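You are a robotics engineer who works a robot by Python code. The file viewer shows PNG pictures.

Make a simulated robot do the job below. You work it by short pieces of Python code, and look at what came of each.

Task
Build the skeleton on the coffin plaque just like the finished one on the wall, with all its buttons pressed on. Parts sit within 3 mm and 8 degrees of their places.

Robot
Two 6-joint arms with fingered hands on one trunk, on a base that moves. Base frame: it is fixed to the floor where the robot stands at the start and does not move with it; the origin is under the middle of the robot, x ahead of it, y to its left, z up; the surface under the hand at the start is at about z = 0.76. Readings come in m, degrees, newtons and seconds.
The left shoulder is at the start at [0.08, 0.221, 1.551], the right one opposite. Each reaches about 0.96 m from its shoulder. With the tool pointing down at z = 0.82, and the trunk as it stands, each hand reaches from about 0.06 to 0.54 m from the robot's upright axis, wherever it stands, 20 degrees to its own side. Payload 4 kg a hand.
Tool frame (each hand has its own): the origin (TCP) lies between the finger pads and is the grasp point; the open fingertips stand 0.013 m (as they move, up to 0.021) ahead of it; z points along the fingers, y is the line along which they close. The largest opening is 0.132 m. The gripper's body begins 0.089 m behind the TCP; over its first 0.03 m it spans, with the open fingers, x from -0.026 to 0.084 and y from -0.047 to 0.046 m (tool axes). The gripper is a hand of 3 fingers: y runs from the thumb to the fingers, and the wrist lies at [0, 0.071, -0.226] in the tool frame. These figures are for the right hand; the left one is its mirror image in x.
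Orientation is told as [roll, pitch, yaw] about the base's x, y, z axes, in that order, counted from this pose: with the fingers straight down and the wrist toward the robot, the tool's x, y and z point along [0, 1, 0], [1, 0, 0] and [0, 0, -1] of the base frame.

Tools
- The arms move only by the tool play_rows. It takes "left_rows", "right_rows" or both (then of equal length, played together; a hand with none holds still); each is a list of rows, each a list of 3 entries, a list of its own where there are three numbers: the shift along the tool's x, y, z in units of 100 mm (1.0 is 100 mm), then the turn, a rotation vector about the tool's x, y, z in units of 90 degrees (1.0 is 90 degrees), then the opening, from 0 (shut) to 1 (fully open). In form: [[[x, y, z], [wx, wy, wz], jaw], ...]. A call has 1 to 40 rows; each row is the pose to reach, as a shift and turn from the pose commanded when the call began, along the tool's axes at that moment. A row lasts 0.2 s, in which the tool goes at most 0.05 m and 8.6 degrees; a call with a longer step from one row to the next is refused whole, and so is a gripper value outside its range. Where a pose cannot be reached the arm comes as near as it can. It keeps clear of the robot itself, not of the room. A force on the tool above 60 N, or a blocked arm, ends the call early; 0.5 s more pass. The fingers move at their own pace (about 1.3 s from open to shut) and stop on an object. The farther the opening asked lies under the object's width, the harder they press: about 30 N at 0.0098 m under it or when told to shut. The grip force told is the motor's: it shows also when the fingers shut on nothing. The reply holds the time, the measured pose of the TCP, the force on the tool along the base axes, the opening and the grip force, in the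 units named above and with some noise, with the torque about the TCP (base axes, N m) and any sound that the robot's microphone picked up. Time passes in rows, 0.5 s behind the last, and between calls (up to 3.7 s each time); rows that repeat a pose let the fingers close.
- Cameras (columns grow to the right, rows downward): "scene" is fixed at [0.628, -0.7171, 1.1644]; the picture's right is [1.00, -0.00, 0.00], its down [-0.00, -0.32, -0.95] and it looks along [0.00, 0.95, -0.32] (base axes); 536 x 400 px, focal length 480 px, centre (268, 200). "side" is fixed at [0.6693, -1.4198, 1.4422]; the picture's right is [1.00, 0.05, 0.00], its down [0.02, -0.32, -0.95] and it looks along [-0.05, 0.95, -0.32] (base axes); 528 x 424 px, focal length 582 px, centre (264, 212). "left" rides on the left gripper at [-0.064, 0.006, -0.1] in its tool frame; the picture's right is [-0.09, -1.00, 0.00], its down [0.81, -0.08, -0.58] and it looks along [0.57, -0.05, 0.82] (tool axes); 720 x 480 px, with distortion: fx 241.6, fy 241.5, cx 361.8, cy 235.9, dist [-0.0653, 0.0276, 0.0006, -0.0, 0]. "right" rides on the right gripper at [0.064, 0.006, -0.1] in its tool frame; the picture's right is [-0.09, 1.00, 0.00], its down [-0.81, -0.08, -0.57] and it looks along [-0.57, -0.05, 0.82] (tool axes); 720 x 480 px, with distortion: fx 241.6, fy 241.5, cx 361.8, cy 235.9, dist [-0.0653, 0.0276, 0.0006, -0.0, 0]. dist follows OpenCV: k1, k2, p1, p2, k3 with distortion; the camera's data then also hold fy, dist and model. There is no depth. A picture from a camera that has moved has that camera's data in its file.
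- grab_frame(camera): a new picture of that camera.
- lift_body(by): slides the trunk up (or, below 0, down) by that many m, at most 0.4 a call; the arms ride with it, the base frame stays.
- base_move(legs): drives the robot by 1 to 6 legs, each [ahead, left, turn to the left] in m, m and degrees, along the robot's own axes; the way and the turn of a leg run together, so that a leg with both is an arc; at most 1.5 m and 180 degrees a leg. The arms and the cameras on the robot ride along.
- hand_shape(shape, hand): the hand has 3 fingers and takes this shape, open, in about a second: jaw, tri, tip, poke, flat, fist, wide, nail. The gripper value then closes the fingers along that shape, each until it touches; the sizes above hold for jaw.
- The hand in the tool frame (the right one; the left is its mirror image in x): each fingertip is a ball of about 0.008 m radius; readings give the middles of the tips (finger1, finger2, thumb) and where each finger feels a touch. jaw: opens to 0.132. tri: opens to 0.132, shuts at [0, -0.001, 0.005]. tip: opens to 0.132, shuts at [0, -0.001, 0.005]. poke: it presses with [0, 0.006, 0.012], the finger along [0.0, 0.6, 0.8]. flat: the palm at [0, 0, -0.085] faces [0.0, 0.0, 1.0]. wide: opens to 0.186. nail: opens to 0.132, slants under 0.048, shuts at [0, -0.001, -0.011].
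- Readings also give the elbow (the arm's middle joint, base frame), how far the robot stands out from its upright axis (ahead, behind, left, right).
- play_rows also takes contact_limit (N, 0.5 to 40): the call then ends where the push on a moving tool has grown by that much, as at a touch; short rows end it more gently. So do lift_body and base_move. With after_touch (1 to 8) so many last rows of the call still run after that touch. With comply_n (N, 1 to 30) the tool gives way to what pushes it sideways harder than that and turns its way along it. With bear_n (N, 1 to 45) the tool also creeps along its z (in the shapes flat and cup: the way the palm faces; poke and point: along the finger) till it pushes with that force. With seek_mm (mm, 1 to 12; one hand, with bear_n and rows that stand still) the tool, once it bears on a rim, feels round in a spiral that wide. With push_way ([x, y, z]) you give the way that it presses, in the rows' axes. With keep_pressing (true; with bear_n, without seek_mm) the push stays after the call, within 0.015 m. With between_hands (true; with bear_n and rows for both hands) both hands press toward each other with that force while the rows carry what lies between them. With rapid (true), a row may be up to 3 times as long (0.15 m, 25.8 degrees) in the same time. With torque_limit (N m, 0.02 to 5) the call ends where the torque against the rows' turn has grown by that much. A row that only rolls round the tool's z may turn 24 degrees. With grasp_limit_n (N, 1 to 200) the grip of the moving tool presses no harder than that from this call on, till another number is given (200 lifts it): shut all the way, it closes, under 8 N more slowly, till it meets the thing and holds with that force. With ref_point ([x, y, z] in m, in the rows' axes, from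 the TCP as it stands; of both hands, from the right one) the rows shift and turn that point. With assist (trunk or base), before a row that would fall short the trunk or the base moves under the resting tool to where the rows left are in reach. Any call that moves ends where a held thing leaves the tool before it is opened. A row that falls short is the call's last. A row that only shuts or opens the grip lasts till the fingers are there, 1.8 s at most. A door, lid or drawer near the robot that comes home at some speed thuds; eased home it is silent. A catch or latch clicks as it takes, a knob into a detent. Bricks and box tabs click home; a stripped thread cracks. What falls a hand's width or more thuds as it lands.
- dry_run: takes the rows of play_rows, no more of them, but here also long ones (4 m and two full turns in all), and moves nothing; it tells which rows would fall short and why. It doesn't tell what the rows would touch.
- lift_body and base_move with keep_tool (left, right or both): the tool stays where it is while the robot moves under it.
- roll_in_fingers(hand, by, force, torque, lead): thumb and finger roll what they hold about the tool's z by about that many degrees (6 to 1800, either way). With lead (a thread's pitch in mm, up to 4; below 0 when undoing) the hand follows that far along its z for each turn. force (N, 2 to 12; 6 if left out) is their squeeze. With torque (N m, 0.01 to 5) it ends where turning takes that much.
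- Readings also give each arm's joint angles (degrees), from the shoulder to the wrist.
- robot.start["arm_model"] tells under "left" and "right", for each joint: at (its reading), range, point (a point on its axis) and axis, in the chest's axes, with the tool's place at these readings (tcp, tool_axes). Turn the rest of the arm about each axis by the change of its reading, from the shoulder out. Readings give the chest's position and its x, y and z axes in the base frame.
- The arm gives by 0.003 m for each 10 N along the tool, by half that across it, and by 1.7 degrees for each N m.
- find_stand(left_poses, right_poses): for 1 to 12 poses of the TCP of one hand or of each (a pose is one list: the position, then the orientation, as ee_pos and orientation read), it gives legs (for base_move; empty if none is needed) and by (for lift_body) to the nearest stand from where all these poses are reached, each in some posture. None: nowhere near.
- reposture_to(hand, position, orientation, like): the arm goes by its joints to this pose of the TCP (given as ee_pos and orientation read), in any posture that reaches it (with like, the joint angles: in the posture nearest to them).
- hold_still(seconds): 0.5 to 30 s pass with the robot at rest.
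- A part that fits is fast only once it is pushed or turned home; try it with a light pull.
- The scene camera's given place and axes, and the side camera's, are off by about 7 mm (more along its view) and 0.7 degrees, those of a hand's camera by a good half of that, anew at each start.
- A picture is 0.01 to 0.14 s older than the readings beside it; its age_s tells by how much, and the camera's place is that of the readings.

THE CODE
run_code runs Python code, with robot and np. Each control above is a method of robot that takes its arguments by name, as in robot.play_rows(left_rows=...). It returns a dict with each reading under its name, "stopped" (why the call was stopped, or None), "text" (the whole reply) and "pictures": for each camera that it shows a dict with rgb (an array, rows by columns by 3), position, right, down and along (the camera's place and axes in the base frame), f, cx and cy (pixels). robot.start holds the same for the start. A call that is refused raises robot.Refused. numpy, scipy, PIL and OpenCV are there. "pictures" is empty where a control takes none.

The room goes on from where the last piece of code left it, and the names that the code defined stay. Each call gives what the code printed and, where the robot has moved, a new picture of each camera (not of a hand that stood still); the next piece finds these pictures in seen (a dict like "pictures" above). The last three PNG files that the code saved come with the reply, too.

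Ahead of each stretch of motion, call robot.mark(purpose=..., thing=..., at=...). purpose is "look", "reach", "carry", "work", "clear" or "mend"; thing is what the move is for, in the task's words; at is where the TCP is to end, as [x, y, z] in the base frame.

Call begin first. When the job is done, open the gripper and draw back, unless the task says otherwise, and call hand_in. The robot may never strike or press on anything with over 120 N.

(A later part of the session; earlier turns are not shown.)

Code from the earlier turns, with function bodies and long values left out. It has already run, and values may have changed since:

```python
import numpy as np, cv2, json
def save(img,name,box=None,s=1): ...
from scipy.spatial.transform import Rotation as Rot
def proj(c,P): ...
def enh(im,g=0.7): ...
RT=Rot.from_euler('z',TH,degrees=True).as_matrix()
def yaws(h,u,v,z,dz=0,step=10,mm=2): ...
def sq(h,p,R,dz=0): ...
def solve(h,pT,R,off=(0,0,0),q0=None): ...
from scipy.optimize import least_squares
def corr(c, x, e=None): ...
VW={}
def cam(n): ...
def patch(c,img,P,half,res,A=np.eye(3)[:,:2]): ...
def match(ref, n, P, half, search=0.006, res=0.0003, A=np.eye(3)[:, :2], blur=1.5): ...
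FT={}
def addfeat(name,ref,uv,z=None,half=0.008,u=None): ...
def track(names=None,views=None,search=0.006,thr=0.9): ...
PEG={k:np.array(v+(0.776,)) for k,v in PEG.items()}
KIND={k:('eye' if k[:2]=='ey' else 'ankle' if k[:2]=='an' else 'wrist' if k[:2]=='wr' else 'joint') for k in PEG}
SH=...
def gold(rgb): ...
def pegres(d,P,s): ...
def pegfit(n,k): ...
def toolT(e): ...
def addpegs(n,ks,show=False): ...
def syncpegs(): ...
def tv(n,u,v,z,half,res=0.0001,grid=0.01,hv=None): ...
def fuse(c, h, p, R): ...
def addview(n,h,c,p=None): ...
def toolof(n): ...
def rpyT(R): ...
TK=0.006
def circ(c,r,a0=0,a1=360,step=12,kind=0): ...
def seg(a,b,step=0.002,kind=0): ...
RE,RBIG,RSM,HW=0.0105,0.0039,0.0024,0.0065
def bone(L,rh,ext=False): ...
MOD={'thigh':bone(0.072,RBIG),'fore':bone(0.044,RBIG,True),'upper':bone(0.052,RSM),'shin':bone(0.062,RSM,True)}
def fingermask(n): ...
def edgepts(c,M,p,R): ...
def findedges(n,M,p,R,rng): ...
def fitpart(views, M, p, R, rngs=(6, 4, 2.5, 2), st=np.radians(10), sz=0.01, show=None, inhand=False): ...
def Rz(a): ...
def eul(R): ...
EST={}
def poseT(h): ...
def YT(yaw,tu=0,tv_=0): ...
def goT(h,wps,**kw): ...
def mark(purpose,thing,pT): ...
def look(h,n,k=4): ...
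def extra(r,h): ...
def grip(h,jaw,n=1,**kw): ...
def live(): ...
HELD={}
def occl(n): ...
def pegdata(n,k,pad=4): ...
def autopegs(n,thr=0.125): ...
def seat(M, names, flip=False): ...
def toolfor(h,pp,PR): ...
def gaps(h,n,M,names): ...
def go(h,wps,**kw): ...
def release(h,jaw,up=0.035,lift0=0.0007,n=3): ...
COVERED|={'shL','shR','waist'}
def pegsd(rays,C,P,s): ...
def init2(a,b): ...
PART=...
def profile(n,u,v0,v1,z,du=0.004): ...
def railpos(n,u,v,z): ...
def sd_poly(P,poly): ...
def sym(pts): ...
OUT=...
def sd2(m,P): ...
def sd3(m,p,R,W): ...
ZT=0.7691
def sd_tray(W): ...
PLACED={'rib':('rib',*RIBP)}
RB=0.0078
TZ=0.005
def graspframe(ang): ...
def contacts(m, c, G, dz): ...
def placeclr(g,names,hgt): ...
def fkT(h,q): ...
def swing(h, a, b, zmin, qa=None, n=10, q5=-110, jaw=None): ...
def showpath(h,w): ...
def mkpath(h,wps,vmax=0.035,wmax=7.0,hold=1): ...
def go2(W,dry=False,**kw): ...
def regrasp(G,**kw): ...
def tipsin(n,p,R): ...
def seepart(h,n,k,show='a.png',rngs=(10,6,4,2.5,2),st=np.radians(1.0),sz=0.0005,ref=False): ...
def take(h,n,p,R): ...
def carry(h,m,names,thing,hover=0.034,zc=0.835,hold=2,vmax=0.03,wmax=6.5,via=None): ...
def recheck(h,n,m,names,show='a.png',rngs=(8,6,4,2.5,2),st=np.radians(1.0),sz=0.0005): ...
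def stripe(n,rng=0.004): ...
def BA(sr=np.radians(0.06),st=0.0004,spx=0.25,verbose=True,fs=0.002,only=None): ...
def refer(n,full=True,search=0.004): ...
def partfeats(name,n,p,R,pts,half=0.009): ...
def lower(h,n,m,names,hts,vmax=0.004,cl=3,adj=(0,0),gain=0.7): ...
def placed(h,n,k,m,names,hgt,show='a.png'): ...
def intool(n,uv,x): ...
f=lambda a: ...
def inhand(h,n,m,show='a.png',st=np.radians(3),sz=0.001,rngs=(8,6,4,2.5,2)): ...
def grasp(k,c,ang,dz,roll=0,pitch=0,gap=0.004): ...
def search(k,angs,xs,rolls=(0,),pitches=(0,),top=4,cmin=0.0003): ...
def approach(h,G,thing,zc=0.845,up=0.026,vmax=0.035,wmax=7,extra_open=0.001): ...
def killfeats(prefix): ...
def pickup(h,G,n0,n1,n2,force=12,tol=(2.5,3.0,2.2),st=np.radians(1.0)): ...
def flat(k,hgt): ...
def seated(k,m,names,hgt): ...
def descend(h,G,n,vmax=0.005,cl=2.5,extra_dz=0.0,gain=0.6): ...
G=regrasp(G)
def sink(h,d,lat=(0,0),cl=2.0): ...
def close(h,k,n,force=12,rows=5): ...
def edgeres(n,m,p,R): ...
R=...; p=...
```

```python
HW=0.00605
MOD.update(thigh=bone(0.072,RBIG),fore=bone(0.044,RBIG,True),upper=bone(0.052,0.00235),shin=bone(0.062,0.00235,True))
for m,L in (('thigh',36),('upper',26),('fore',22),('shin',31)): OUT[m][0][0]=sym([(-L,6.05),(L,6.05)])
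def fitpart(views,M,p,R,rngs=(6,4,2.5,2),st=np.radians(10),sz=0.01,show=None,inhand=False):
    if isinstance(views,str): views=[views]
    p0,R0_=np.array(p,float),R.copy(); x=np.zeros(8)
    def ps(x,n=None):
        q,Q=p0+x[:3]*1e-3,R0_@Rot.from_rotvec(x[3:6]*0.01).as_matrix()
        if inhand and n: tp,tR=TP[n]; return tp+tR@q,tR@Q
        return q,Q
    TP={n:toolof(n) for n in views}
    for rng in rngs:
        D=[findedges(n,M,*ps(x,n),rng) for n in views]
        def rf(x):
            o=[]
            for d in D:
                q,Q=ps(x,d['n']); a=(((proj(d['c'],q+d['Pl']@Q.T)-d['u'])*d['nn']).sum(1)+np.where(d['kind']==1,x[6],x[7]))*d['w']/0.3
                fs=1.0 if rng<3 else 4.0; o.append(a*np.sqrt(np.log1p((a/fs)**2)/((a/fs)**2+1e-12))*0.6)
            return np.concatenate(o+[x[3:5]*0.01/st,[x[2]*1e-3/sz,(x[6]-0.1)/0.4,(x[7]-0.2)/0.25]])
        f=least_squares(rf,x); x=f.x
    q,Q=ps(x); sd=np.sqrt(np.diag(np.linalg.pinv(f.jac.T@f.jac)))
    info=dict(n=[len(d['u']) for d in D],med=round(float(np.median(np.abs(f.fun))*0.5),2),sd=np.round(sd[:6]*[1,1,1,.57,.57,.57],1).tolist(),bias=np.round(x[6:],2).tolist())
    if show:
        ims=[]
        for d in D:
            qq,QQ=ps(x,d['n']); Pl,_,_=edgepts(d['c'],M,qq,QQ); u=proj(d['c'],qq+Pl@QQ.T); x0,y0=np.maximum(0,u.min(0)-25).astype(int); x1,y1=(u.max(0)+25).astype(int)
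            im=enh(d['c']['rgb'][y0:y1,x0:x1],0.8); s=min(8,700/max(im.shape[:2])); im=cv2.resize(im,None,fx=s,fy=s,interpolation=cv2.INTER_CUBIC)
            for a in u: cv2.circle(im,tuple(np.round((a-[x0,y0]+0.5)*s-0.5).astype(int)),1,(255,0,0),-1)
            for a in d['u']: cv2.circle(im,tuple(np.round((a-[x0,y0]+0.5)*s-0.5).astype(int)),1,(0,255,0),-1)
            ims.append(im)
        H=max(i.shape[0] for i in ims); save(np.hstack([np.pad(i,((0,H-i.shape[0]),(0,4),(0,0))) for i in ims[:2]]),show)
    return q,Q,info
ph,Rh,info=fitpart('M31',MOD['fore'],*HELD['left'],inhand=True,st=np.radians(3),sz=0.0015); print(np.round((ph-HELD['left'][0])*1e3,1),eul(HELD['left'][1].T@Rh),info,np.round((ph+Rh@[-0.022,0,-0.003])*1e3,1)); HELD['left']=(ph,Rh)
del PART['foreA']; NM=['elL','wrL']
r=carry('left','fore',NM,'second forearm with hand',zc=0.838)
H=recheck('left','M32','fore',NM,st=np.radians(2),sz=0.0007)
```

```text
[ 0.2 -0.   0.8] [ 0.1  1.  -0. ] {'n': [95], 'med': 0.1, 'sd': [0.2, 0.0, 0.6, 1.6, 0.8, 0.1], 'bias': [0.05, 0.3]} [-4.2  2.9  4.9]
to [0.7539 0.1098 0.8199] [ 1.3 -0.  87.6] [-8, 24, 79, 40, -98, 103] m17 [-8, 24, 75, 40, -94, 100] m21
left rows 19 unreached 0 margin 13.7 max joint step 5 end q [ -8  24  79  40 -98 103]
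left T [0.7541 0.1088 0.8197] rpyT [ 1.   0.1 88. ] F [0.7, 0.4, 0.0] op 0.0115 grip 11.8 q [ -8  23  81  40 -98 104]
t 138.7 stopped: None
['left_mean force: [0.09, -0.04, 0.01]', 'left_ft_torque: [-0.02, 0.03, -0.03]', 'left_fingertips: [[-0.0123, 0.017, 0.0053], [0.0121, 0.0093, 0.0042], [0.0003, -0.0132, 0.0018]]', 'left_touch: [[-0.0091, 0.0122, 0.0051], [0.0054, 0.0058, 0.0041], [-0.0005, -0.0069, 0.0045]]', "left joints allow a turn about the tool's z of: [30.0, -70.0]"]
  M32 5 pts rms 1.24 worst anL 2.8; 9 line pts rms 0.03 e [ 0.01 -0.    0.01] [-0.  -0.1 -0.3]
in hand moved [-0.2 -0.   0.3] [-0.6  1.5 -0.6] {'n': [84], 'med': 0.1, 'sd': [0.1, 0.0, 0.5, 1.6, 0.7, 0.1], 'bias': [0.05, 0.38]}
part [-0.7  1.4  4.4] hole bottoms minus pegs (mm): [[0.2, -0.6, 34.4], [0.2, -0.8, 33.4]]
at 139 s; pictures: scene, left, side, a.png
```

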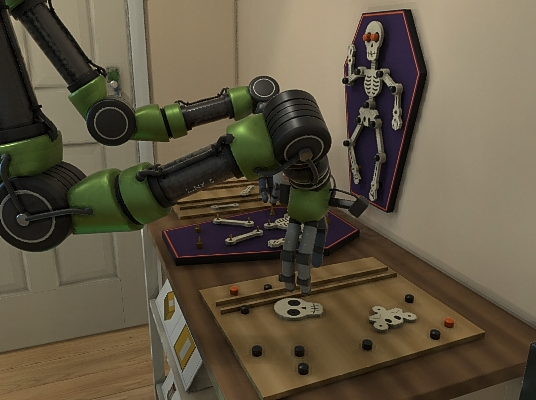

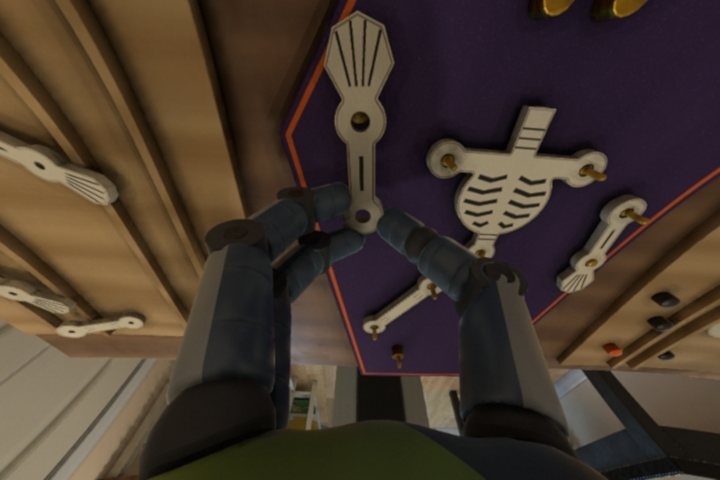

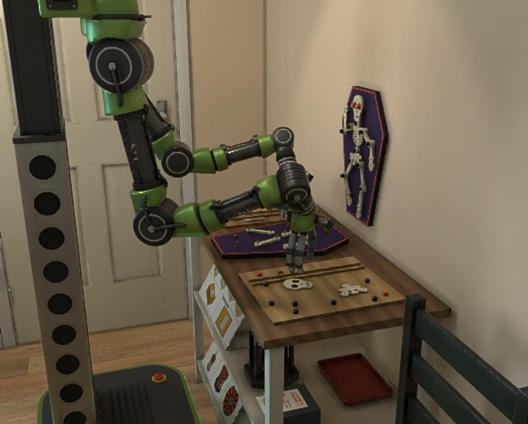

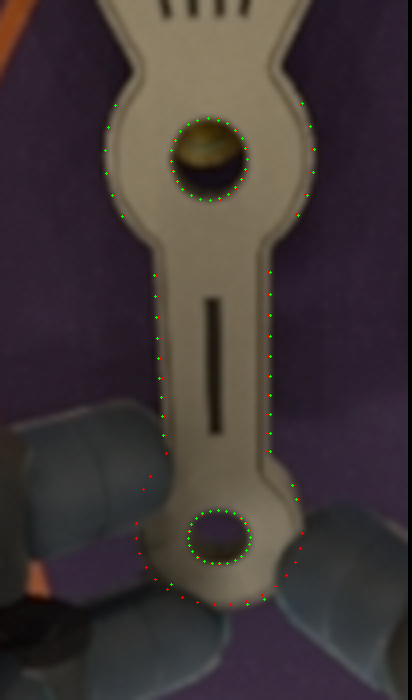

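```python
def off(H,names): return np.array([a[:2]-PEG[k][:2] for a,k in zip(H,names)])*1e3
r=lower('left','M32','fore',NM,[0.028,0.016],cl=2.5,gain=0.65)
H=recheck('left','M33','fore',NM,show='b.png')
if not r['stopped'] and np.abs(off(H,NM)).max()<1.6:
    r=lower('left','M33','fore',NM,[0.013,0.0078],vmax=0.002,cl=2.5,gain=0.8)
    H=recheck('left','M34','fore',NM)
```

```text
left rows 8 unreached 0 margin 17.8 max joint step 1 end q [ -8  22  78  39 -94 101]
left T [0.7549 0.1088 0.8023] rpyT [-0.1 -0.8 88. ] F [0.5, -0.4, -0.6] op 0.012 grip 12.1 q [ -8  22  79  39 -95 102]
t 140.5 stopped: None
['left_ft_torque: [0.0, -0.03, -0.02]', 'left_fingertips: [[-0.0123, 0.017, 0.0053], [0.0121, 0.0093, 0.0042], [0.0003, -0.0132, 0.0018]]', 'left_touch: [[-0.0092, 0.012, 0.0054], [0.0057, 0.0049, 0.0041], [-0.0012, -0.0075, 0.0034]]', "left joints allow a turn about the tool's z of: [40.0, -70.0]"]
  M33 5 pts rms 0.19 worst anL 0.4; 10 line pts rms 0.05 e [-0.03  0.02 -0.04] [ 0.1  0.  -0.1]
in hand moved [ 0.2 -0.5 -0. ] [-0.1 -0.1 -0.7] {'n': [87], 'med': 0.06, 'sd': [0.1, 0.0, 0.3, 0.9, 0.5, 0.1], 'bias': [0.06, 0.4]}
part [-0.1 -0.1  3.7] hole bottoms minus pegs (mm): [[0.4, -0.5, 17.1], [0.5, -1.1, 17.2]]
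left rows 8 unreached 0 margin 20.4 max joint step 1 end q [ -8  22  77  39 -93 101]
left T [0.7552 0.1086 0.7928] rpyT [-0.  -0.7 88.5] F [-0.9, 1.6, 0.6] op 0.0123 grip 12.2 q [ -8  22  78  39 -93 101]
t 142.2 stopped: None
['left_ft_torque: [-0.01, -0.01, 0.03]', 'left_fingertips: [[-0.0123, 0.017, 0.0053], [0.0121, 0.0093, 0.0042], [0.0003, -0.0132, 0.0018]]', 'left_touch: [[-0.0088, 0.0117, 0.0047], [0.0067, 0.0058, 0.0033], [-0.0009, -0.0067, 0.0028]]', "left joints allow a turn about the tool's z of: [40.0, -70.0]"]
  M34 5 pts rms 0.15 worst ribp2 0.2; 9 line pts rms 0.08 e [ 0.04  0.03 -0.08] [ 0.2 -0.5  0.6]
in hand moved [0.1 0.4 0. ] [-0.1 -0.2  0.3] {'n': [82], 'med': 0.08, 'sd': [0.1, 0.0, 0.3, 0.9, 0.5, 0.1], 'bias': [-0.25, 0.46]}
part [-0.2 -0.1  4.5] hole bottoms minus pegs (mm): [[0.1, -0.3, 6.6], [0.1, -0.4, 6.7]]
at 142 s; pictures: scene, left, side, b.png, a.png
```

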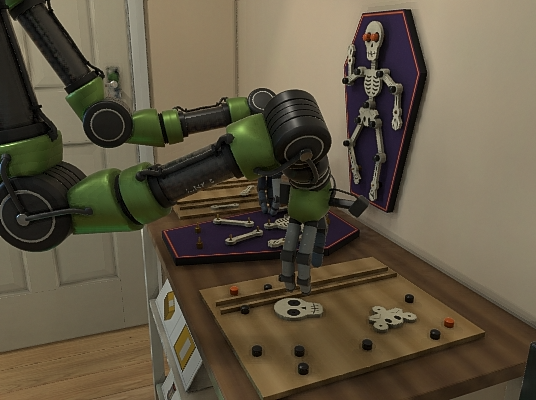

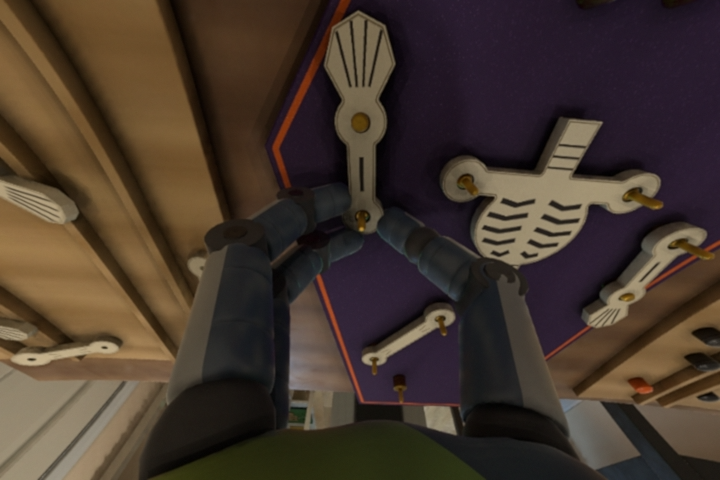

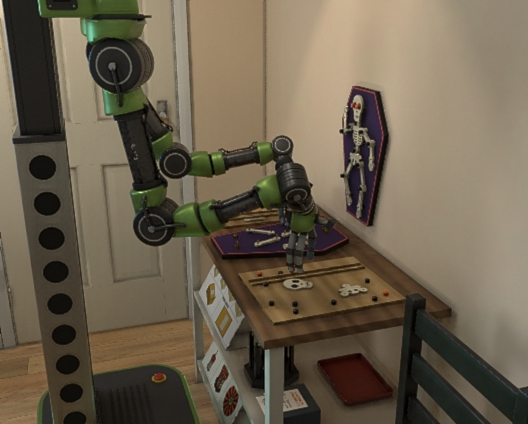

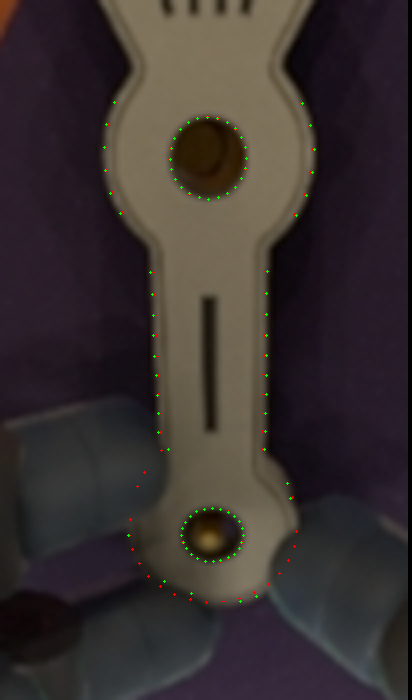

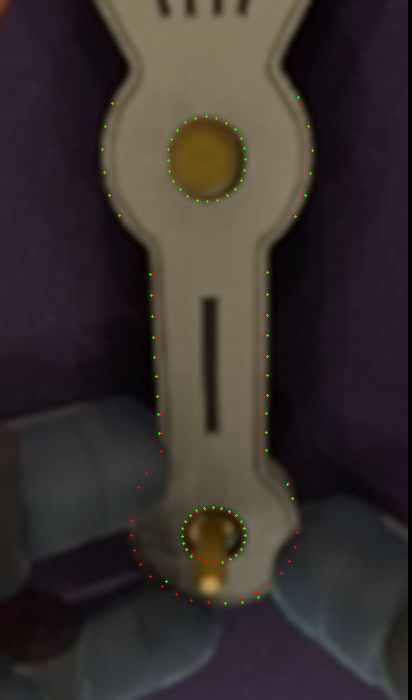

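```python
p0=EST['left'][0]
mark('clear','forearm',p0+np.array([0,0,0.04]))
release('left',0.19,0.04,lift0=0.001)
placed('left','M35','foreL','fore',NM,0.005)
seated('foreL','fore',NM,0.005)
```

```text
left T [0.7544 0.1092 0.8313] rpyT [-0.  -0.8 89. ] F [-0.7, -0.7, -0.1] op 0.0247 grip 0.1 q [ -8  22  84  39 -98 106]
t 145.1 stopped: None
['left_ft_torque: [-0.02, -0.01, -0.02]', 'left_fingertips: [[-0.0112, 0.0206, 0.0053], [0.0116, 0.0214, 0.005], [0.0002, -0.0218, 0.0041]]', "left joints allow a turn about the tool's z of: [30.0, -60.0]"]
  M35 6 pts rms 0.06 worst anL 0.1; 12 line pts rms 0.06 e [ 0.    0.03 -0.05] [-0.1  0.2  0.2]
foreL [ 0.  -1.6  5.8] {'n': [101], 'med': 0.1, 'sd': [0.2, 0.1, 0.9, 1.8, 1.1, 0.2], 'bias': [-0.12, 0.37]} 
 holes minus pegs [[0.8, -0.4, 6.0], [0.8, 0.5, 7.2]]
at 145 s; pictures: scene, left, side, a.png
```

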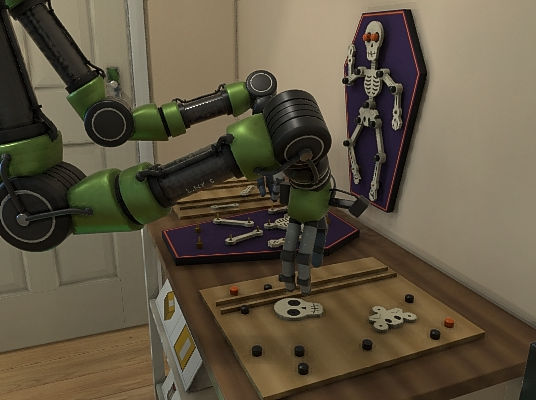

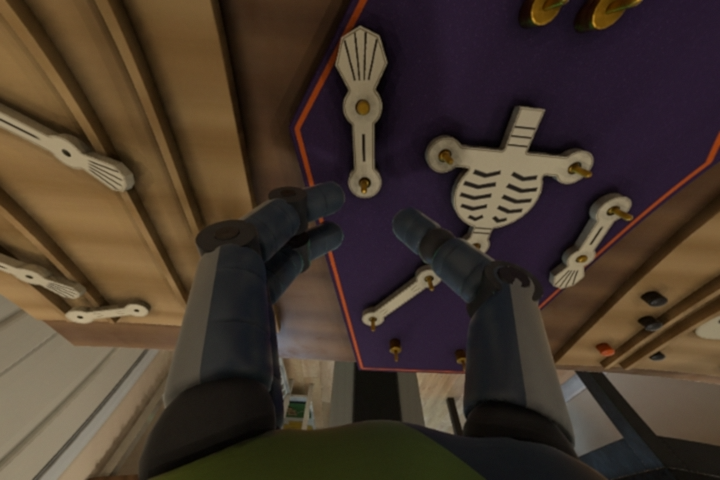

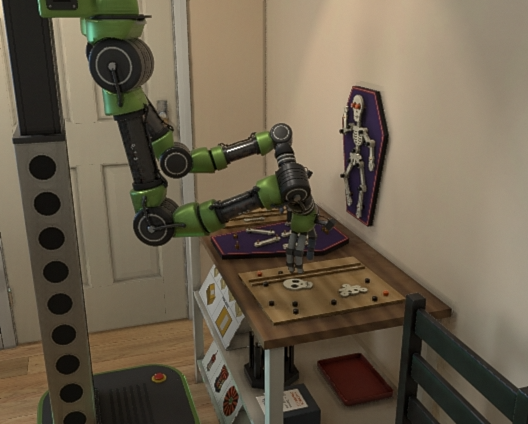

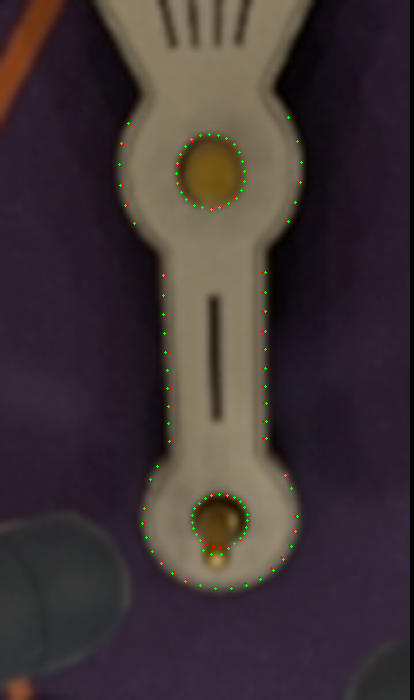

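```python
np.set_printoptions(suppress=True,linewidth=160)
for m in ['upper','shin','skull','pelvis']:
    print(m,np.round(MOD[m]['holes']*1e3,1).tolist(),len(MOD[m]['E']))
    polys,cs=OUT[m]; print('  polys',[np.round(np.array(q)*1e3,1).tolist() for q in polys],'circles',np.round(np.array(cs)*1e3,1).tolist())
print('RE',RE,'TK',TK,'TZ',TZ,'RB',RB)
print({k:np.round(v,4).tolist() for k,v in PEG.items()})
print(KIND); print({k:np.round(np.array(v)*1e3,1).tolist() for k,v in SH.items()})
print(COVERED)
for k,(m,p,R) in PART.items(): print(k,m,np.round(p,4),eul(R))
print(list(VW.keys()))
```

```text
upper [[-26.0, 0.0, 0.0], [26.0, 0.0, 0.0]] 118
  polys [[[-26.0, 6.0], [26.0, 6.0], [26.0, -6.0], [-26.0, -6.0]]] circles []
shin [[-31.0, 0.0, 0.0], [31.0, 0.0, 0.0]] 119
  polys [[[-31.0, 6.0], [31.0, 6.0], [31.0, -6.0], [-31.0, -6.0]], [[38.0, 6.5], [58.0, 11.5], [66.0, 7.0], [68.0, 0.1], [68.0, -0.1], [66.0, -7.0], [58.0, -11.5], [38.0, -6.5]]] circles []
skull [[0.0, 14.0, 0.0], [0.0, -14.0, 0.0]] 114
  polys [[[-44.0, 8.0], [-38.0, 16.5], [-18.0, 19.0], [-18.0, -19.0], [-38.0, -16.5], [-44.0, -8.0]]] circles [[2.0, 0.0, 29.5]]
pelvis [[36.0, 0.0, 0.0], [0.0, 28.0, 0.0], [0.0, -28.0, 0.0]] 129
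  polys [[[-8.5, 8.5], [0.0, 17.0], [12.0, 26.0], [20.0, 33.0], [28.0, 27.0], [28.5, 0.1], [28.5, -0.1], [28.0, -27.0], [20.0, -33.0], [12.0, -26.0], [0.0, -17.0], [-8.5, -8.5]]] circles []
RE 0.0105 TK 0.006 TZ 0.005 RB 0.0078
{'eyeL': [0.8501, 0.0369, 0.7775], 'eyeR': [0.8498, 0.0089, 0.7778], 'shL': [0.78, 0.0653, 0.7779], 'shR': [0.7796, -0.0188, 0.7778], 'elL': [0.7582, 0.1126, 0.7781], 'wrL': [0.802, 0.1161, 0.7781], 'elR': [0.7533, -0.0637, 0.7779], 'wrR': [0.7095, -0.0674, 0.7779], 'waist': [0.7138, 0.0237, 0.778], 'hipL': [0.678, 0.0515, 0.7777], 'hipR': [0.6775, -0.004, 0.7779], 'knL': [0.6191, 0.0935, 0.7781], 'knR': [0.6099, -0.0286, 0.7778], 'anL': [0.565, 0.0627, 0.7782], 'anR': [0.5484, -0.0194, 0.778]}
{'eyeL': 'eye', 'eyeR': 'eye', 'shL': 'joint', 'shR': 'joint', 'elL': 'joint', 'wrL': 'wrist', 'elR': 'joint', 'wrR': 'wrist', 'waist': 'joint', 'hipL': 'joint', 'hipR': 'joint', 'knL': 'joint', 'knR': 'joint', 'anL': 'ankle', 'anR': 'ankle'}
{'joint': [6.6, 4.9, 3.2, 10.0, 1.8, 23.8], 'wrist': [6.5, 4.8, 3.3, 12.4, 1.0, 10.0], 'eye': [6.2, 11.7, 1.0, 11.7, 2.1, 23.5], 'ankle': [6.2, 11.7, 1.0, 11.7, 2.1, 20.5]}
{'elL', 'waist', 'elR', 'wrR', 'knL', 'hipR', 'knR', 'hipL', 'shL', 'wrL', 'shR'}
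upA upper [0.6748 0.2215 0.775 ] [ 2.3 -0.  -3.4]
upB upper [0.59   0.3733 0.7821] [ 4.4 -9.7 93.2]
shinA shin [0.7789 0.3334 0.7789] [   1.1   -5.2 -121.7]
shinB shin [0.6677 0.4298 0.7829] [  -3.2    0.  -138.4]
skull skull [ 0.6294 -0.2885  0.7748] [  0.2   0.8 153.8]
pelvis pelvis [ 0.7544 -0.3773  0.7748] [-0.1  0.2 96.8]
['R0', 'R1', 'W1', 'W4', 'V1', 'V2', 'L0', 'L1', 'L4', 'L5', 'V3', 'V4', 'V5', 'V6', 'V7', 'V8', 'V9', 'V10', 'V11', 'V12', 'V13', 'V14', 'M1', 'V15', 'M2', 'M3', 'M4', 'M5', 'M6', 'M7', 'M8', 'M9', 'M10', 'M11', 'M12', 'M13', 'M14', 'M15', 'M16', 'M17', 'M18', 'M19', 'M20', 'M21', 'M22', 'M23', 'M24', 'M25', 'M26', 'M27', 'M28', 'M29', 'M30', 'M31', 'M32', 'M33', 'M34', 'M35']
at 145 s; pictures: none, as the robot has not moved
```

```python
for k in ['shinA','shinB']:
    g=search(k,(-90,-80,-100),range(-34,50,2),rolls=(0,),top=8)
print()
g=search('upB',(90,80,70,60,-90),range(-30,31,2),rolls=(0,),top=8)
print(PLACED.keys(), [k for k in FT if not FT[k].get('dead')])
```

```text
shinA ang -100 x 20 dz 2.5 roll 0 pitch 0 hz [2.5 2.5 2.5] clr [2.4 0.3 1.3] y [ 15.5  15.3 -15.5] rpy [  5.   2. 138.]
shinA ang -100 x 18 dz 3.0 roll 0 pitch 0 hz [3. 3. 3.] clr [2.7 0.7 1.5] y [ 14.6  14.6 -14.6] rpy [  5.   2. 138.]
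shinA ang -90 x 24 dz 2.0 roll 0 pitch 0 hz [2. 2. 2.] clr [2.6 0.4 0.9] y [ 16.3  12.7 -16.3] rpy [  5.   1. 148.]
shinA ang -100 x 22 dz 3.0 roll 0 pitch 0 hz [3. 3. 3.] clr [3.1 1.  0.6] y [ 16.1  15.7 -16.1] rpy [  5.   2. 138.]
shinA ang -100 x 16 dz 3.0 roll 0 pitch 0 hz [3. 3. 3.] clr [2.5 0.5 1.3] y [ 13.6  14.2 -14.2] rpy [  5.   2. 138.]
shinA ang -100 x 14 dz 3.0 roll 0 pitch 0 hz [3. 3. 3.] clr [2.4 0.3 1.2] y [ 12.8  14.2 -14.2] rpy [  5.   2. 138.]
shinA ang -80 x 28 dz 1.5 roll 0 pitch 0 hz [1.5 1.5 1.5] clr [2.8 0.6 0.4] y [ 16.9  10.7 -16.9] rpy [  5.   0. 158.]
shinA ang -90 x 22 dz 2.5 roll 0 pitch 0 hz [2.5 2.5 2.5] clr [2.9 0.7 1.2] y [ 16.1  11.9 -16.1] rpy [  5.   1. 148.]

upB ang 80 x 4 dz 3.0 roll 0 pitch 0 hz [3. 3. 3.] clr [3.9 0.4 1.1] y [  8.4  15.8 -15.8] rpy [ -9.  -6. 174.]
upB ang 70 x 6 dz 2.5 roll 0 pitch 0 hz [2.5 2.5 2.5] clr [3.4 4.4 0.5] y [  4.9  18.3 -18.3] rpy [ -8.  -7. 164.]
upB ang 70 x 4 dz 3.0 roll 0 pitch 0 hz [3. 3. 3.] clr [4.3 3.2 0.6] y [  5.   18.2 -18.2] rpy [ -8.  -7. 164.]
upB ang 60 x 6 dz 3.0 roll 0 pitch 0 hz [3. 3. 3.] clr [0.4 8.2 0.4] y [  2.2  20.8 -20.8] rpy [ -6.  -9. 154.]
dict_keys(['rib', 'thighL', 'thighR', 'foreR', 'foreL']) ['pel_a', 'skull_n', 'skull_e', 'pq_sr', 'pq_tr', 'pq_tl', 'pq_sl', 'pq_br', 'tr_a', 'tr_b', 'tr_c', 'w_br', 'w_bl', 'w_f1', 'w_f2', 'w_pel', 'w_rib', 'sB_f', 'sB_k', 'sA_f', 'uB_1', 'uB_2', 'uA_1', 'elR', 'wrR', 'knR', 'anR', 'eyeL', 'eyeR', 'shL', 'shR', 'wrL', 'elL', 'waist', 'hipL', 'hipR', 'knL', 'anL', 'pel_w', 'pel_h1', 'pel_h2', 'sv0', 'sv1', 'sv2', 'sv3', 'sv4', 'sv5', 'ribp0', 'ribp1', 'ribp2']
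at 145 s; pictures: none, as the robot has not moved
```

```python
import time
t0=time.time()
g=search('shinB',list(range(-150,-29,10))+list(range(30,151,10)),range(-36,62,4),rolls=(0,),top=14)
print(time.time()-t0)
print([ (n,np.round(toolof(n)[0],3).tolist(),np.round(rpyT(toolof(n)[1]))[2]) for n in VW if n.startswith('M')])
save(tv('M35',0.70,0.34,0.780,0.17,res=0.0004,grid=0.05),'a.png')
```

```text
shinB ang 150 x -32 dz 1.5 roll 0 pitch 0 hz [1.5 1.5 1.5] clr [3.5 0.3 2.8] y [ 18.1  19.1 -19.1] rpy [ 3.  2. 12.]
shinB ang 150 x -36 dz 0.0 roll 0 pitch 0 hz [0. 0. 0.] clr [2.  0.9 1.3] y [ 13.3  18.1 -18.1] rpy [ 3.  2. 12.]
shinB ang 140 x -36 dz 1.0 roll 0 pitch 0 hz [1. 1. 1.] clr [2.8 0.4 2.3] y [  9.7  16.1 -16.1] rpy [2. 2. 2.]
shinB ang -60 x -32 dz 1.0 roll 0 pitch 0 hz [1. 1. 1.] clr [3.7 3.9 0.4] y [ 19.3   9.7 -19.3] rpy [ -2.  -3. 162.]
shinB ang -150 x -24 dz 1.5 roll 0 pitch 0 hz [1.5 1.5 1.5] clr [4.4 3.4 0.3] y [ 16.4  23.6 -23.6] rpy [ 3. -2. 72.]
shinB ang -110 x 56 dz 1.5 roll 0 pitch 0 hz [1.5 1.5 1.5] clr [2.2 1.5 0.7] y [ 11.9  19.9 -19.9] rpy [  1.  -3. 112.]
shinB ang -70 x -36 dz 1.0 roll 0 pitch 0 hz [1. 1. 1.] clr [3.7 3.6 0.4] y [ 16.6   5.2 -16.6] rpy [ -1.  -3. 152.]
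shinB ang -70 x -32 dz 3.0 roll 0 pitch 0 hz [3. 3. 3.] clr [5.7 5.9 0.3] y [ 17.6  11.4 -17.6] rpy [ -1.  -3. 152.]
shinB ang -60 x -36 dz 1.0 roll 0 pitch 0 hz [1. 1. 1.] clr [3.7 3.7 0.5] y [ 18.1   4.9 -18.1] rpy [ -2.  -3. 162.]
shinB ang -50 x -32 dz 1.0 roll 0 pitch 0 hz [1. 1. 1.] clr [2.  3.9 0.5] y [ 21.9   7.5 -21.9] rpy [ -2.  -2. 172.]
shinB ang -60 x -28 dz 3.0 roll 0 pitch 0 hz [3. 3. 3.] clr [3.6 6.  0.4] y [ 20.3  11.7 -20.3] rpy [ -2.  -3. 162.]
shinB ang -120 x 60 dz 1.0 roll 0 pitch 0 hz [1. 1. 1.] clr [1.7 0.5 0.4] y [  6.2  21.  -21. ] rpy [  2.  -3. 102.]
shinB ang -80 x -36 dz 2.5 roll 0 pitch 0 hz [2.5 2.5 2.5] clr [5.3 5.  0.4] y [ 16.3   4.7 -16.3] rpy [ -1.  -3. 142.]
shinB ang -50 x -36 dz 1.0 roll 0 pitch 0 hz [1. 1. 1.] clr [3.7 3.8 0.7] y [ 20.4   4.  -20.4] rpy [ -2.  -2. 172.]
22.82637619972229
[('M1', [0.772, 0.439, 0.82], np.float64(-126.0)), ('M2', [0.827, 0.437, 0.811], np.float64(-112.0)), ('M3', [0.829, 0.431, 0.786], np.float64(-112.0)), ('M4', [0.829, 0.431, 0.786], np.float64(-112.0)), ('M5', [0.678, 0.055, 0.819], np.float64(-117.0)), ('M6', [0.68, 0.053, 0.799], np.float64(-117.0)), ('M7', [0.679, 0.054, 0.793], np.float64(-117.0)), ('M8', [0.68, 0.054, 0.84], np.float64(-117.0)), ('M9', [0.77, 0.217, 0.802], np.float64(88.0)), ('M10', [0.771, 0.217, 0.802], np.float64(88.0)), ('M11', [0.77, 0.216, 0.784], np.float64(88.0)), ('M12', [0.772, 0.216, 0.783], np.float64(87.0)), ('M13', [0.771, 0.217, 0.789], np.float64(88.0)), ('M14', [0.771, 0.205, 0.795], np.float64(89.0)), ('M15', [0.773, 0.202, 0.781], np.float64(89.0)), ('M16', [0.773, 0.203, 0.792], np.float64(89.0)), ('M17', [0.773, 0.203, 0.792], np.float64(89.0)), ('M18', [0.646, -0.023, 0.821], np.float64(111.0)), ('M19', [0.646, -0.022, 0.802], np.float64(111.0)), ('M20',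 [0.647, -0.022, 0.797], np.float64(112.0)), ('M21', [0.647, -0.024, 0.837], np.float64(112.0)), ('M22', [0.608, 0.308, 0.809], np.float64(160.0)), ('M23', [0.607, 0.311, 0.786], np.float64(159.0)), ('M24', [0.607, 0.311, 0.786], np.float64(159.0)), ('M25', [0.755, -0.067, 0.817], np.float64(98.0)), ('M26', [0.756, -0.065, 0.8], np.float64(96.0)), ('M27', [0.757, -0.065, 0.792], np.float64(96.0)), ('M28', [0.755, -0.064, 0.831], np.float64(96.0)), ('M29', [0.669, 0.291, 0.814], np.float64(166.0)), ('M30', [0.667, 0.287, 0.789], np.float64(166.0)), ('M31', [0.668, 0.286, 0.786], np.float64(166.0)), ('M32', [0.754, 0.109, 0.82], np.float64(88.0)), ('M33', [0.754, 0.109, 0.803], np.float64(88.0)), ('M34', [0.754, 0.109, 0.792], np.float64(89.0)), ('M35', [0.753, 0.11, 0.832], np.float64(89.0))]
at 145 s; pictures: a.png
```

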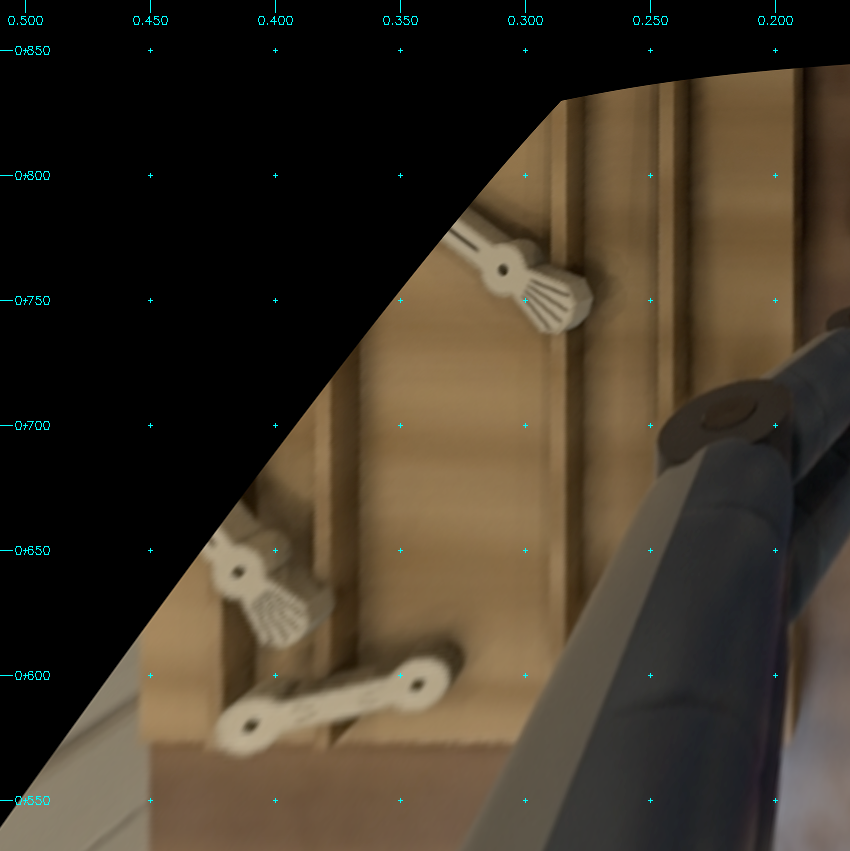

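```python
G=grasp('shinA',(0.020,0),-100,0.002); print(np.round(G['clr']*1e3,1),G['open'],np.round(G['tcp'],4),np.round(rpyT(G['R'])))
NM=['knL','anL']
c,Rp=placeclr(G,NM,0.0114); print(np.round(c*1e3,1),np.round(rpyT(Rp)))
print(sq('left',G['tcp'],RT@G['R']), sq('left',np.array([0.575,0.068,0.80]),RT@Rp))
killfeats('sA_')
approach('left',G,'shin')
p,R=seepart('left','M36','shinA',ref=True,st=np.radians(2),sz=0.001)
```

```text
[ 1.9 -0.1  0.8] 0.022999999999996586 [0.7687 0.3167 0.7847] [  5.   2. 138.]
[4.3 8.6 4.4] [  0.   0. 110.]
[15, 19, 80, 38, -79, 124] m36 [-20, -7, 115, 30, -81, 132] m32
left rows 12 unreached 0 margin 17.4 max joint step 3 end q [ 16  20  83  37 -82 126]
left T [0.7713 0.3202 0.8116] rpyT [  4.6   2.  138.4] F [-0.6, 0.1, -0.5] op 0.0242 grip 0.0 q [ 15  19  85  37 -83 127]
t 147.6 stopped: None
['left_mean force: [-0.02, 0.1, -0.18]', 'left_ft_torque: [-0.01, 0.0, -0.02]', 'left_fingertips: [[-0.011, 0.0198, 0.0044], [0.0116, 0.0214, 0.005], [0.0002, -0.0218, 0.0041]]', "left joints allow a turn about the tool's z of: [60.0, -40.0]"]
  M36 5 pts rms 0.13 worst anL 0.2; 6 line pts rms 0.01 e [-0.03  0.01 -0.06] [ 0.1  0.5 -0. ]
shinA moved [-0.   0.1  0.1] [ 0.1  0.1 -0.1] {'n': [117], 'med': 0.07, 'sd': [0.1, 0.1, 0.5, 1.5, 0.7, 0.1], 'bias': [0.23, 0.33]} 
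 tips in part [[4.1, -17.3, 27.3], [26.1, -22.7, 26.7], [22.3, 21.8, 27.6]]
at 148 s; pictures: scene, left, side, a.png
```

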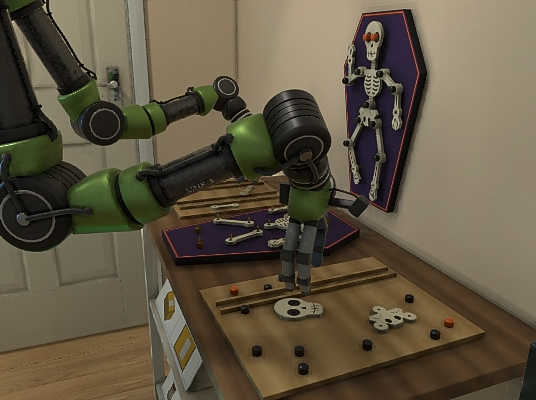

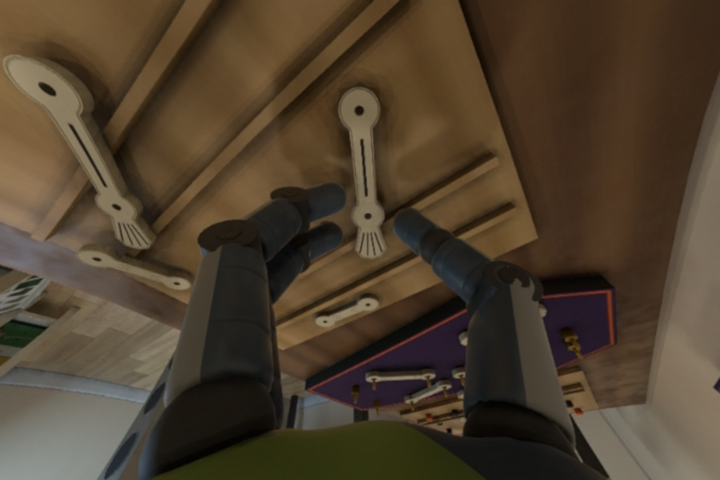

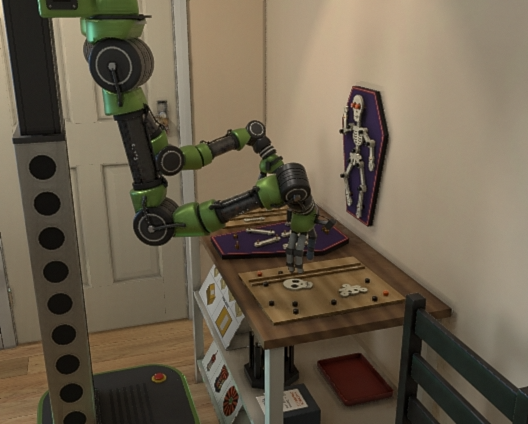

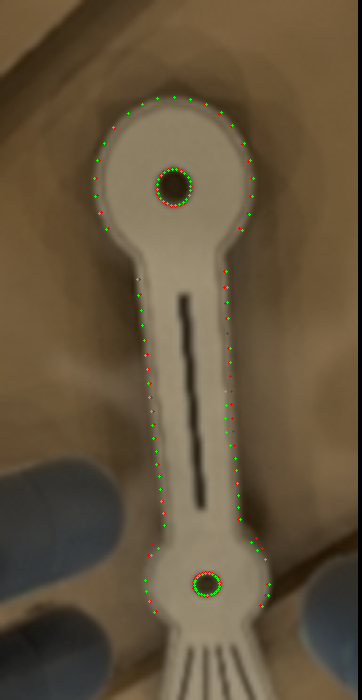

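```python
PART['shinA']=('shin',p,R); G=regrasp(G,dz=0.0017)
ok=pickup('left',G,'M36','M37','M38'); print(ok)
```

```text
left rows 9 unreached 0 margin 32.7 max joint step 1 end q [ 15  19  80  38 -79 124]
left T [0.7685 0.3161 0.7852] rpyT [  4.6   1.9 138.5] F [-1.6, 1.0, 2.5] op 0.0242 grip 0.1 q [ 15  18  81  37 -79 124]
t 149.7 stopped: None
['left_ft_torque: [0.03, -0.02, 0.05]', 'left_fingertips: [[-0.011, 0.0198, 0.0044], [0.0116, 0.0214, 0.005], [-0.0003, -0.0207, 0.0037]]', 'left_touch: [[-0.0164, 0.0194, 0.0144], -, [0.0054, -0.0273, 0.0095]]', "left joints allow a turn about the tool's z of: [70.0, -40.0]"]
shinA moved [-0.3 -0.2 -0.3] [ 0.   0.3 -0. ] {'n': [115], 'med': 0.11, 'sd': [0.1, 0.1, 0.3, 0.5, 0.3, 0.1], 'bias': [0.17, 0.36]} 
 tips in part [[6.1, -17.4, 0.2], [28.1, -22.9, -0.4], [23.6, 20.6, 0.8]]
tips off plan (tool axes) [ 0.3 -0.2 -1.7] heights over mid [3.2 2.6 3.8]
NOT closing
False
at 150 s; pictures: scene, left, side, a.png
```

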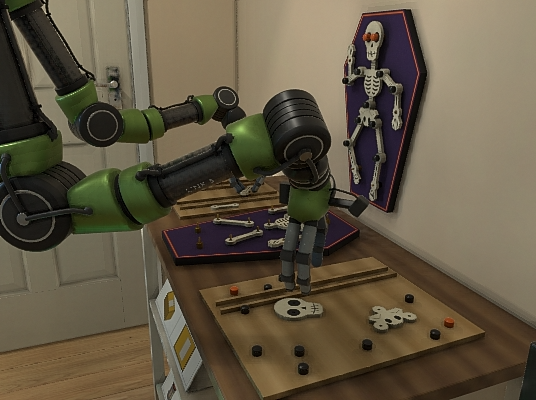

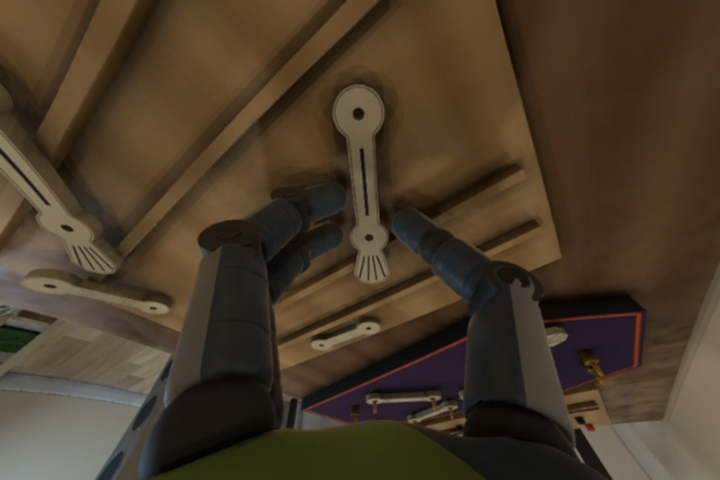

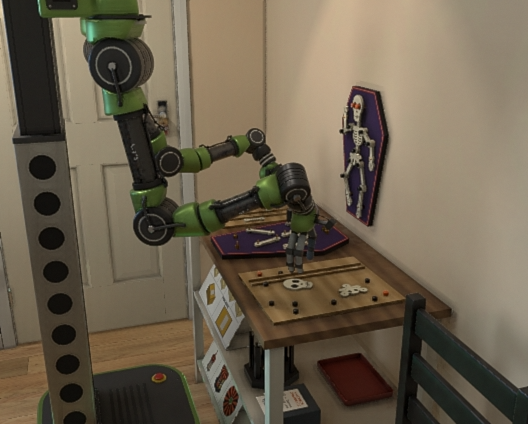

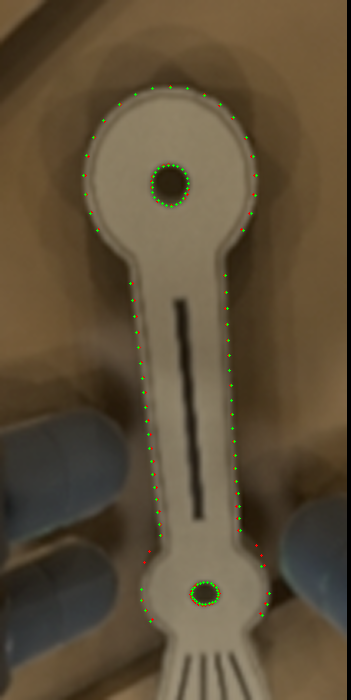

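```python
tp,tR=toolof('M37'); f1=tp+tR@VW['M37']['tips'][0]; print(f1, f1[2]-ZT)
Rn=YT(138.5); pn=f1-Rn@VW['M37']['tips'][0]; pn+=Rn@[0,0.0003,0.0]; print(np.round((pn-tp)*1e3,1))
EST['left']=(tp,tR)
r=goT('left',[(pn,Rn,0.0192/0.132)],vmax=0.002,wmax=2,contact_limit=4,hold=1); extra(r,'left')
p,R=seepart('left','M38','shinA',st=np.radians(0.5),sz=0.0004)
```

```text
[0.76060084 0.33731161 0.77899272] 0.009892715124635854
[-0.3 -0.2 -1.5]
left rows 6 unreached 0 margin 36.2 max joint step 2 end q [ 13  17  83  33 -77 124]
left T [0.7683 0.3163 0.7832] rpyT [  0.3   0.1 137.9] F [-0.3, -0.3, 2.3] op 0.0193 grip 0.2 q [ 13  17  84  33 -77 124]
t 151.9 stopped: stopped in row 6 (left hand): the held thing left the tool; the commanded pose is now the measured one
['left_ft_torque: [0.06, 0.03, -0.01]', 'left_fingertips: [[-0.0121, 0.0173, 0.0057], [0.0121, 0.0168, 0.0059], [0.0006, -0.019, 0.0039]]', 'left_touch: [[-0.014, 0.0167, 0.0149], -, [-0.0034, -0.021, 0.0159]]', "left joints allow a turn about the tool's z of: [70.0, -40.0]", 'stopped in row 6 (left hand): the held thing left the tool; the commanded pose is now the measured one']
shinA moved [-1.1 -5.2  0.6] [ 0.  -0.6 -2.8] {'n': [116], 'med': 0.07, 'sd': [0.1, 0.1, 0.2, 0.5, 0.4, 0.1], 'bias': [0.21, 0.44]} 
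 tips in part [[1.4, -16.7, -1.2], [25.4, -19.4, -3.4], [18.7, 17.7, -1.7]]
at 152 s; pictures: scene, left, side, a.png
```

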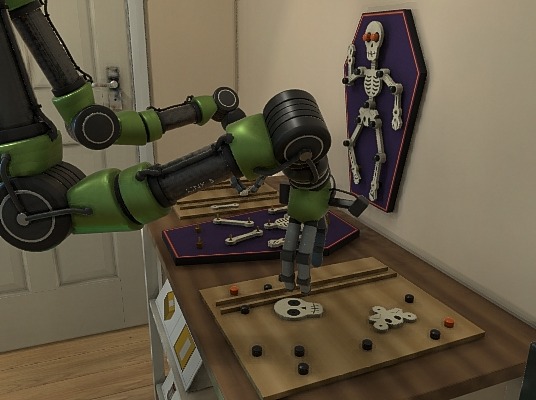

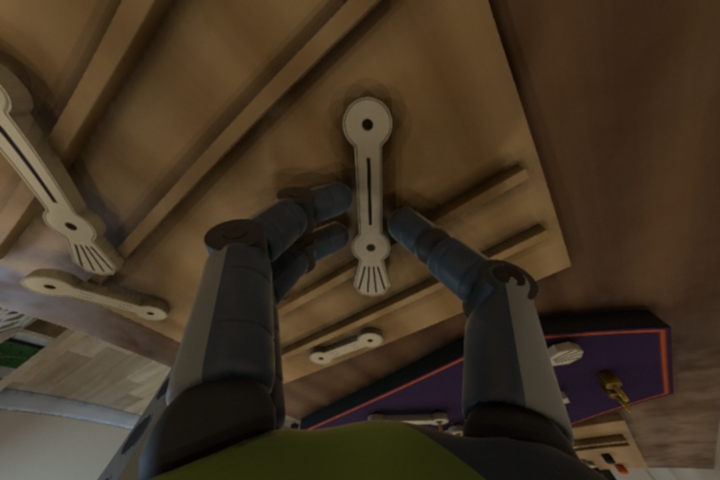

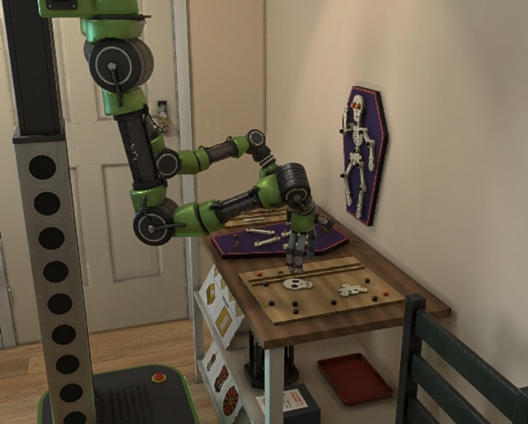

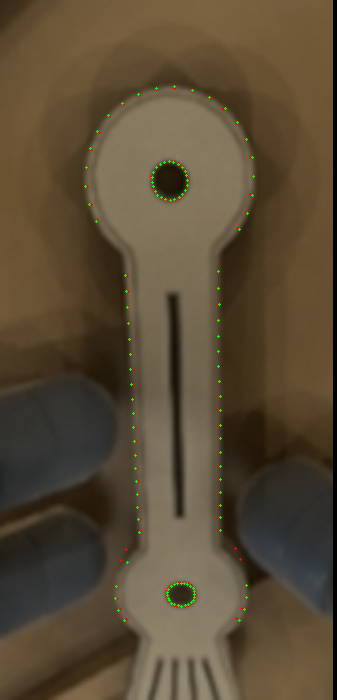

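```python
PART['shinA']=('shin',p,R)
r=close('left','shinA','M39')
```

```text
left T [0.7682 0.3163 0.7827] rpyT [  0.3   0.1 138. ] F [-0.5, -0.2, 0.5] op 0.0111 grip 11.9 q [ 13  17  84  33 -77 124]
t 153.1 stopped: None
['left_mean force: [0.07, -0.05, 2.07]', 'left_ft_torque: [0.04, 0.0, -0.01]', 'left_fingertips: [[-0.0119, 0.0121, 0.0048], [0.012, 0.0135, 0.0053], [0.0002, -0.0134, 0.002]]', 'left_touch: [[-0.0109, 0.007, 0.0062], [0.0118, 0.0083, 0.0043], [0.0011, -0.0069, 0.0042]]', "left joints allow a turn about the tool's z of: [70.0, -40.0]"]
shinA moved [ 0.4 -0.5  0.3] [ 1.1 -0.1 -2.6] {'n': [102], 'med': 0.07, 'sd': [0.1, 0.1, 0.5, 2.0, 0.7, 0.1], 'bias': [0.21, 0.47]} 
 tips in part [[2.7, -12.2, -1.0], [26.3, -15.6, -3.4], [17.1, 12.3, -0.6]]
at 153 s; pictures: scene, left, side, a.png
```

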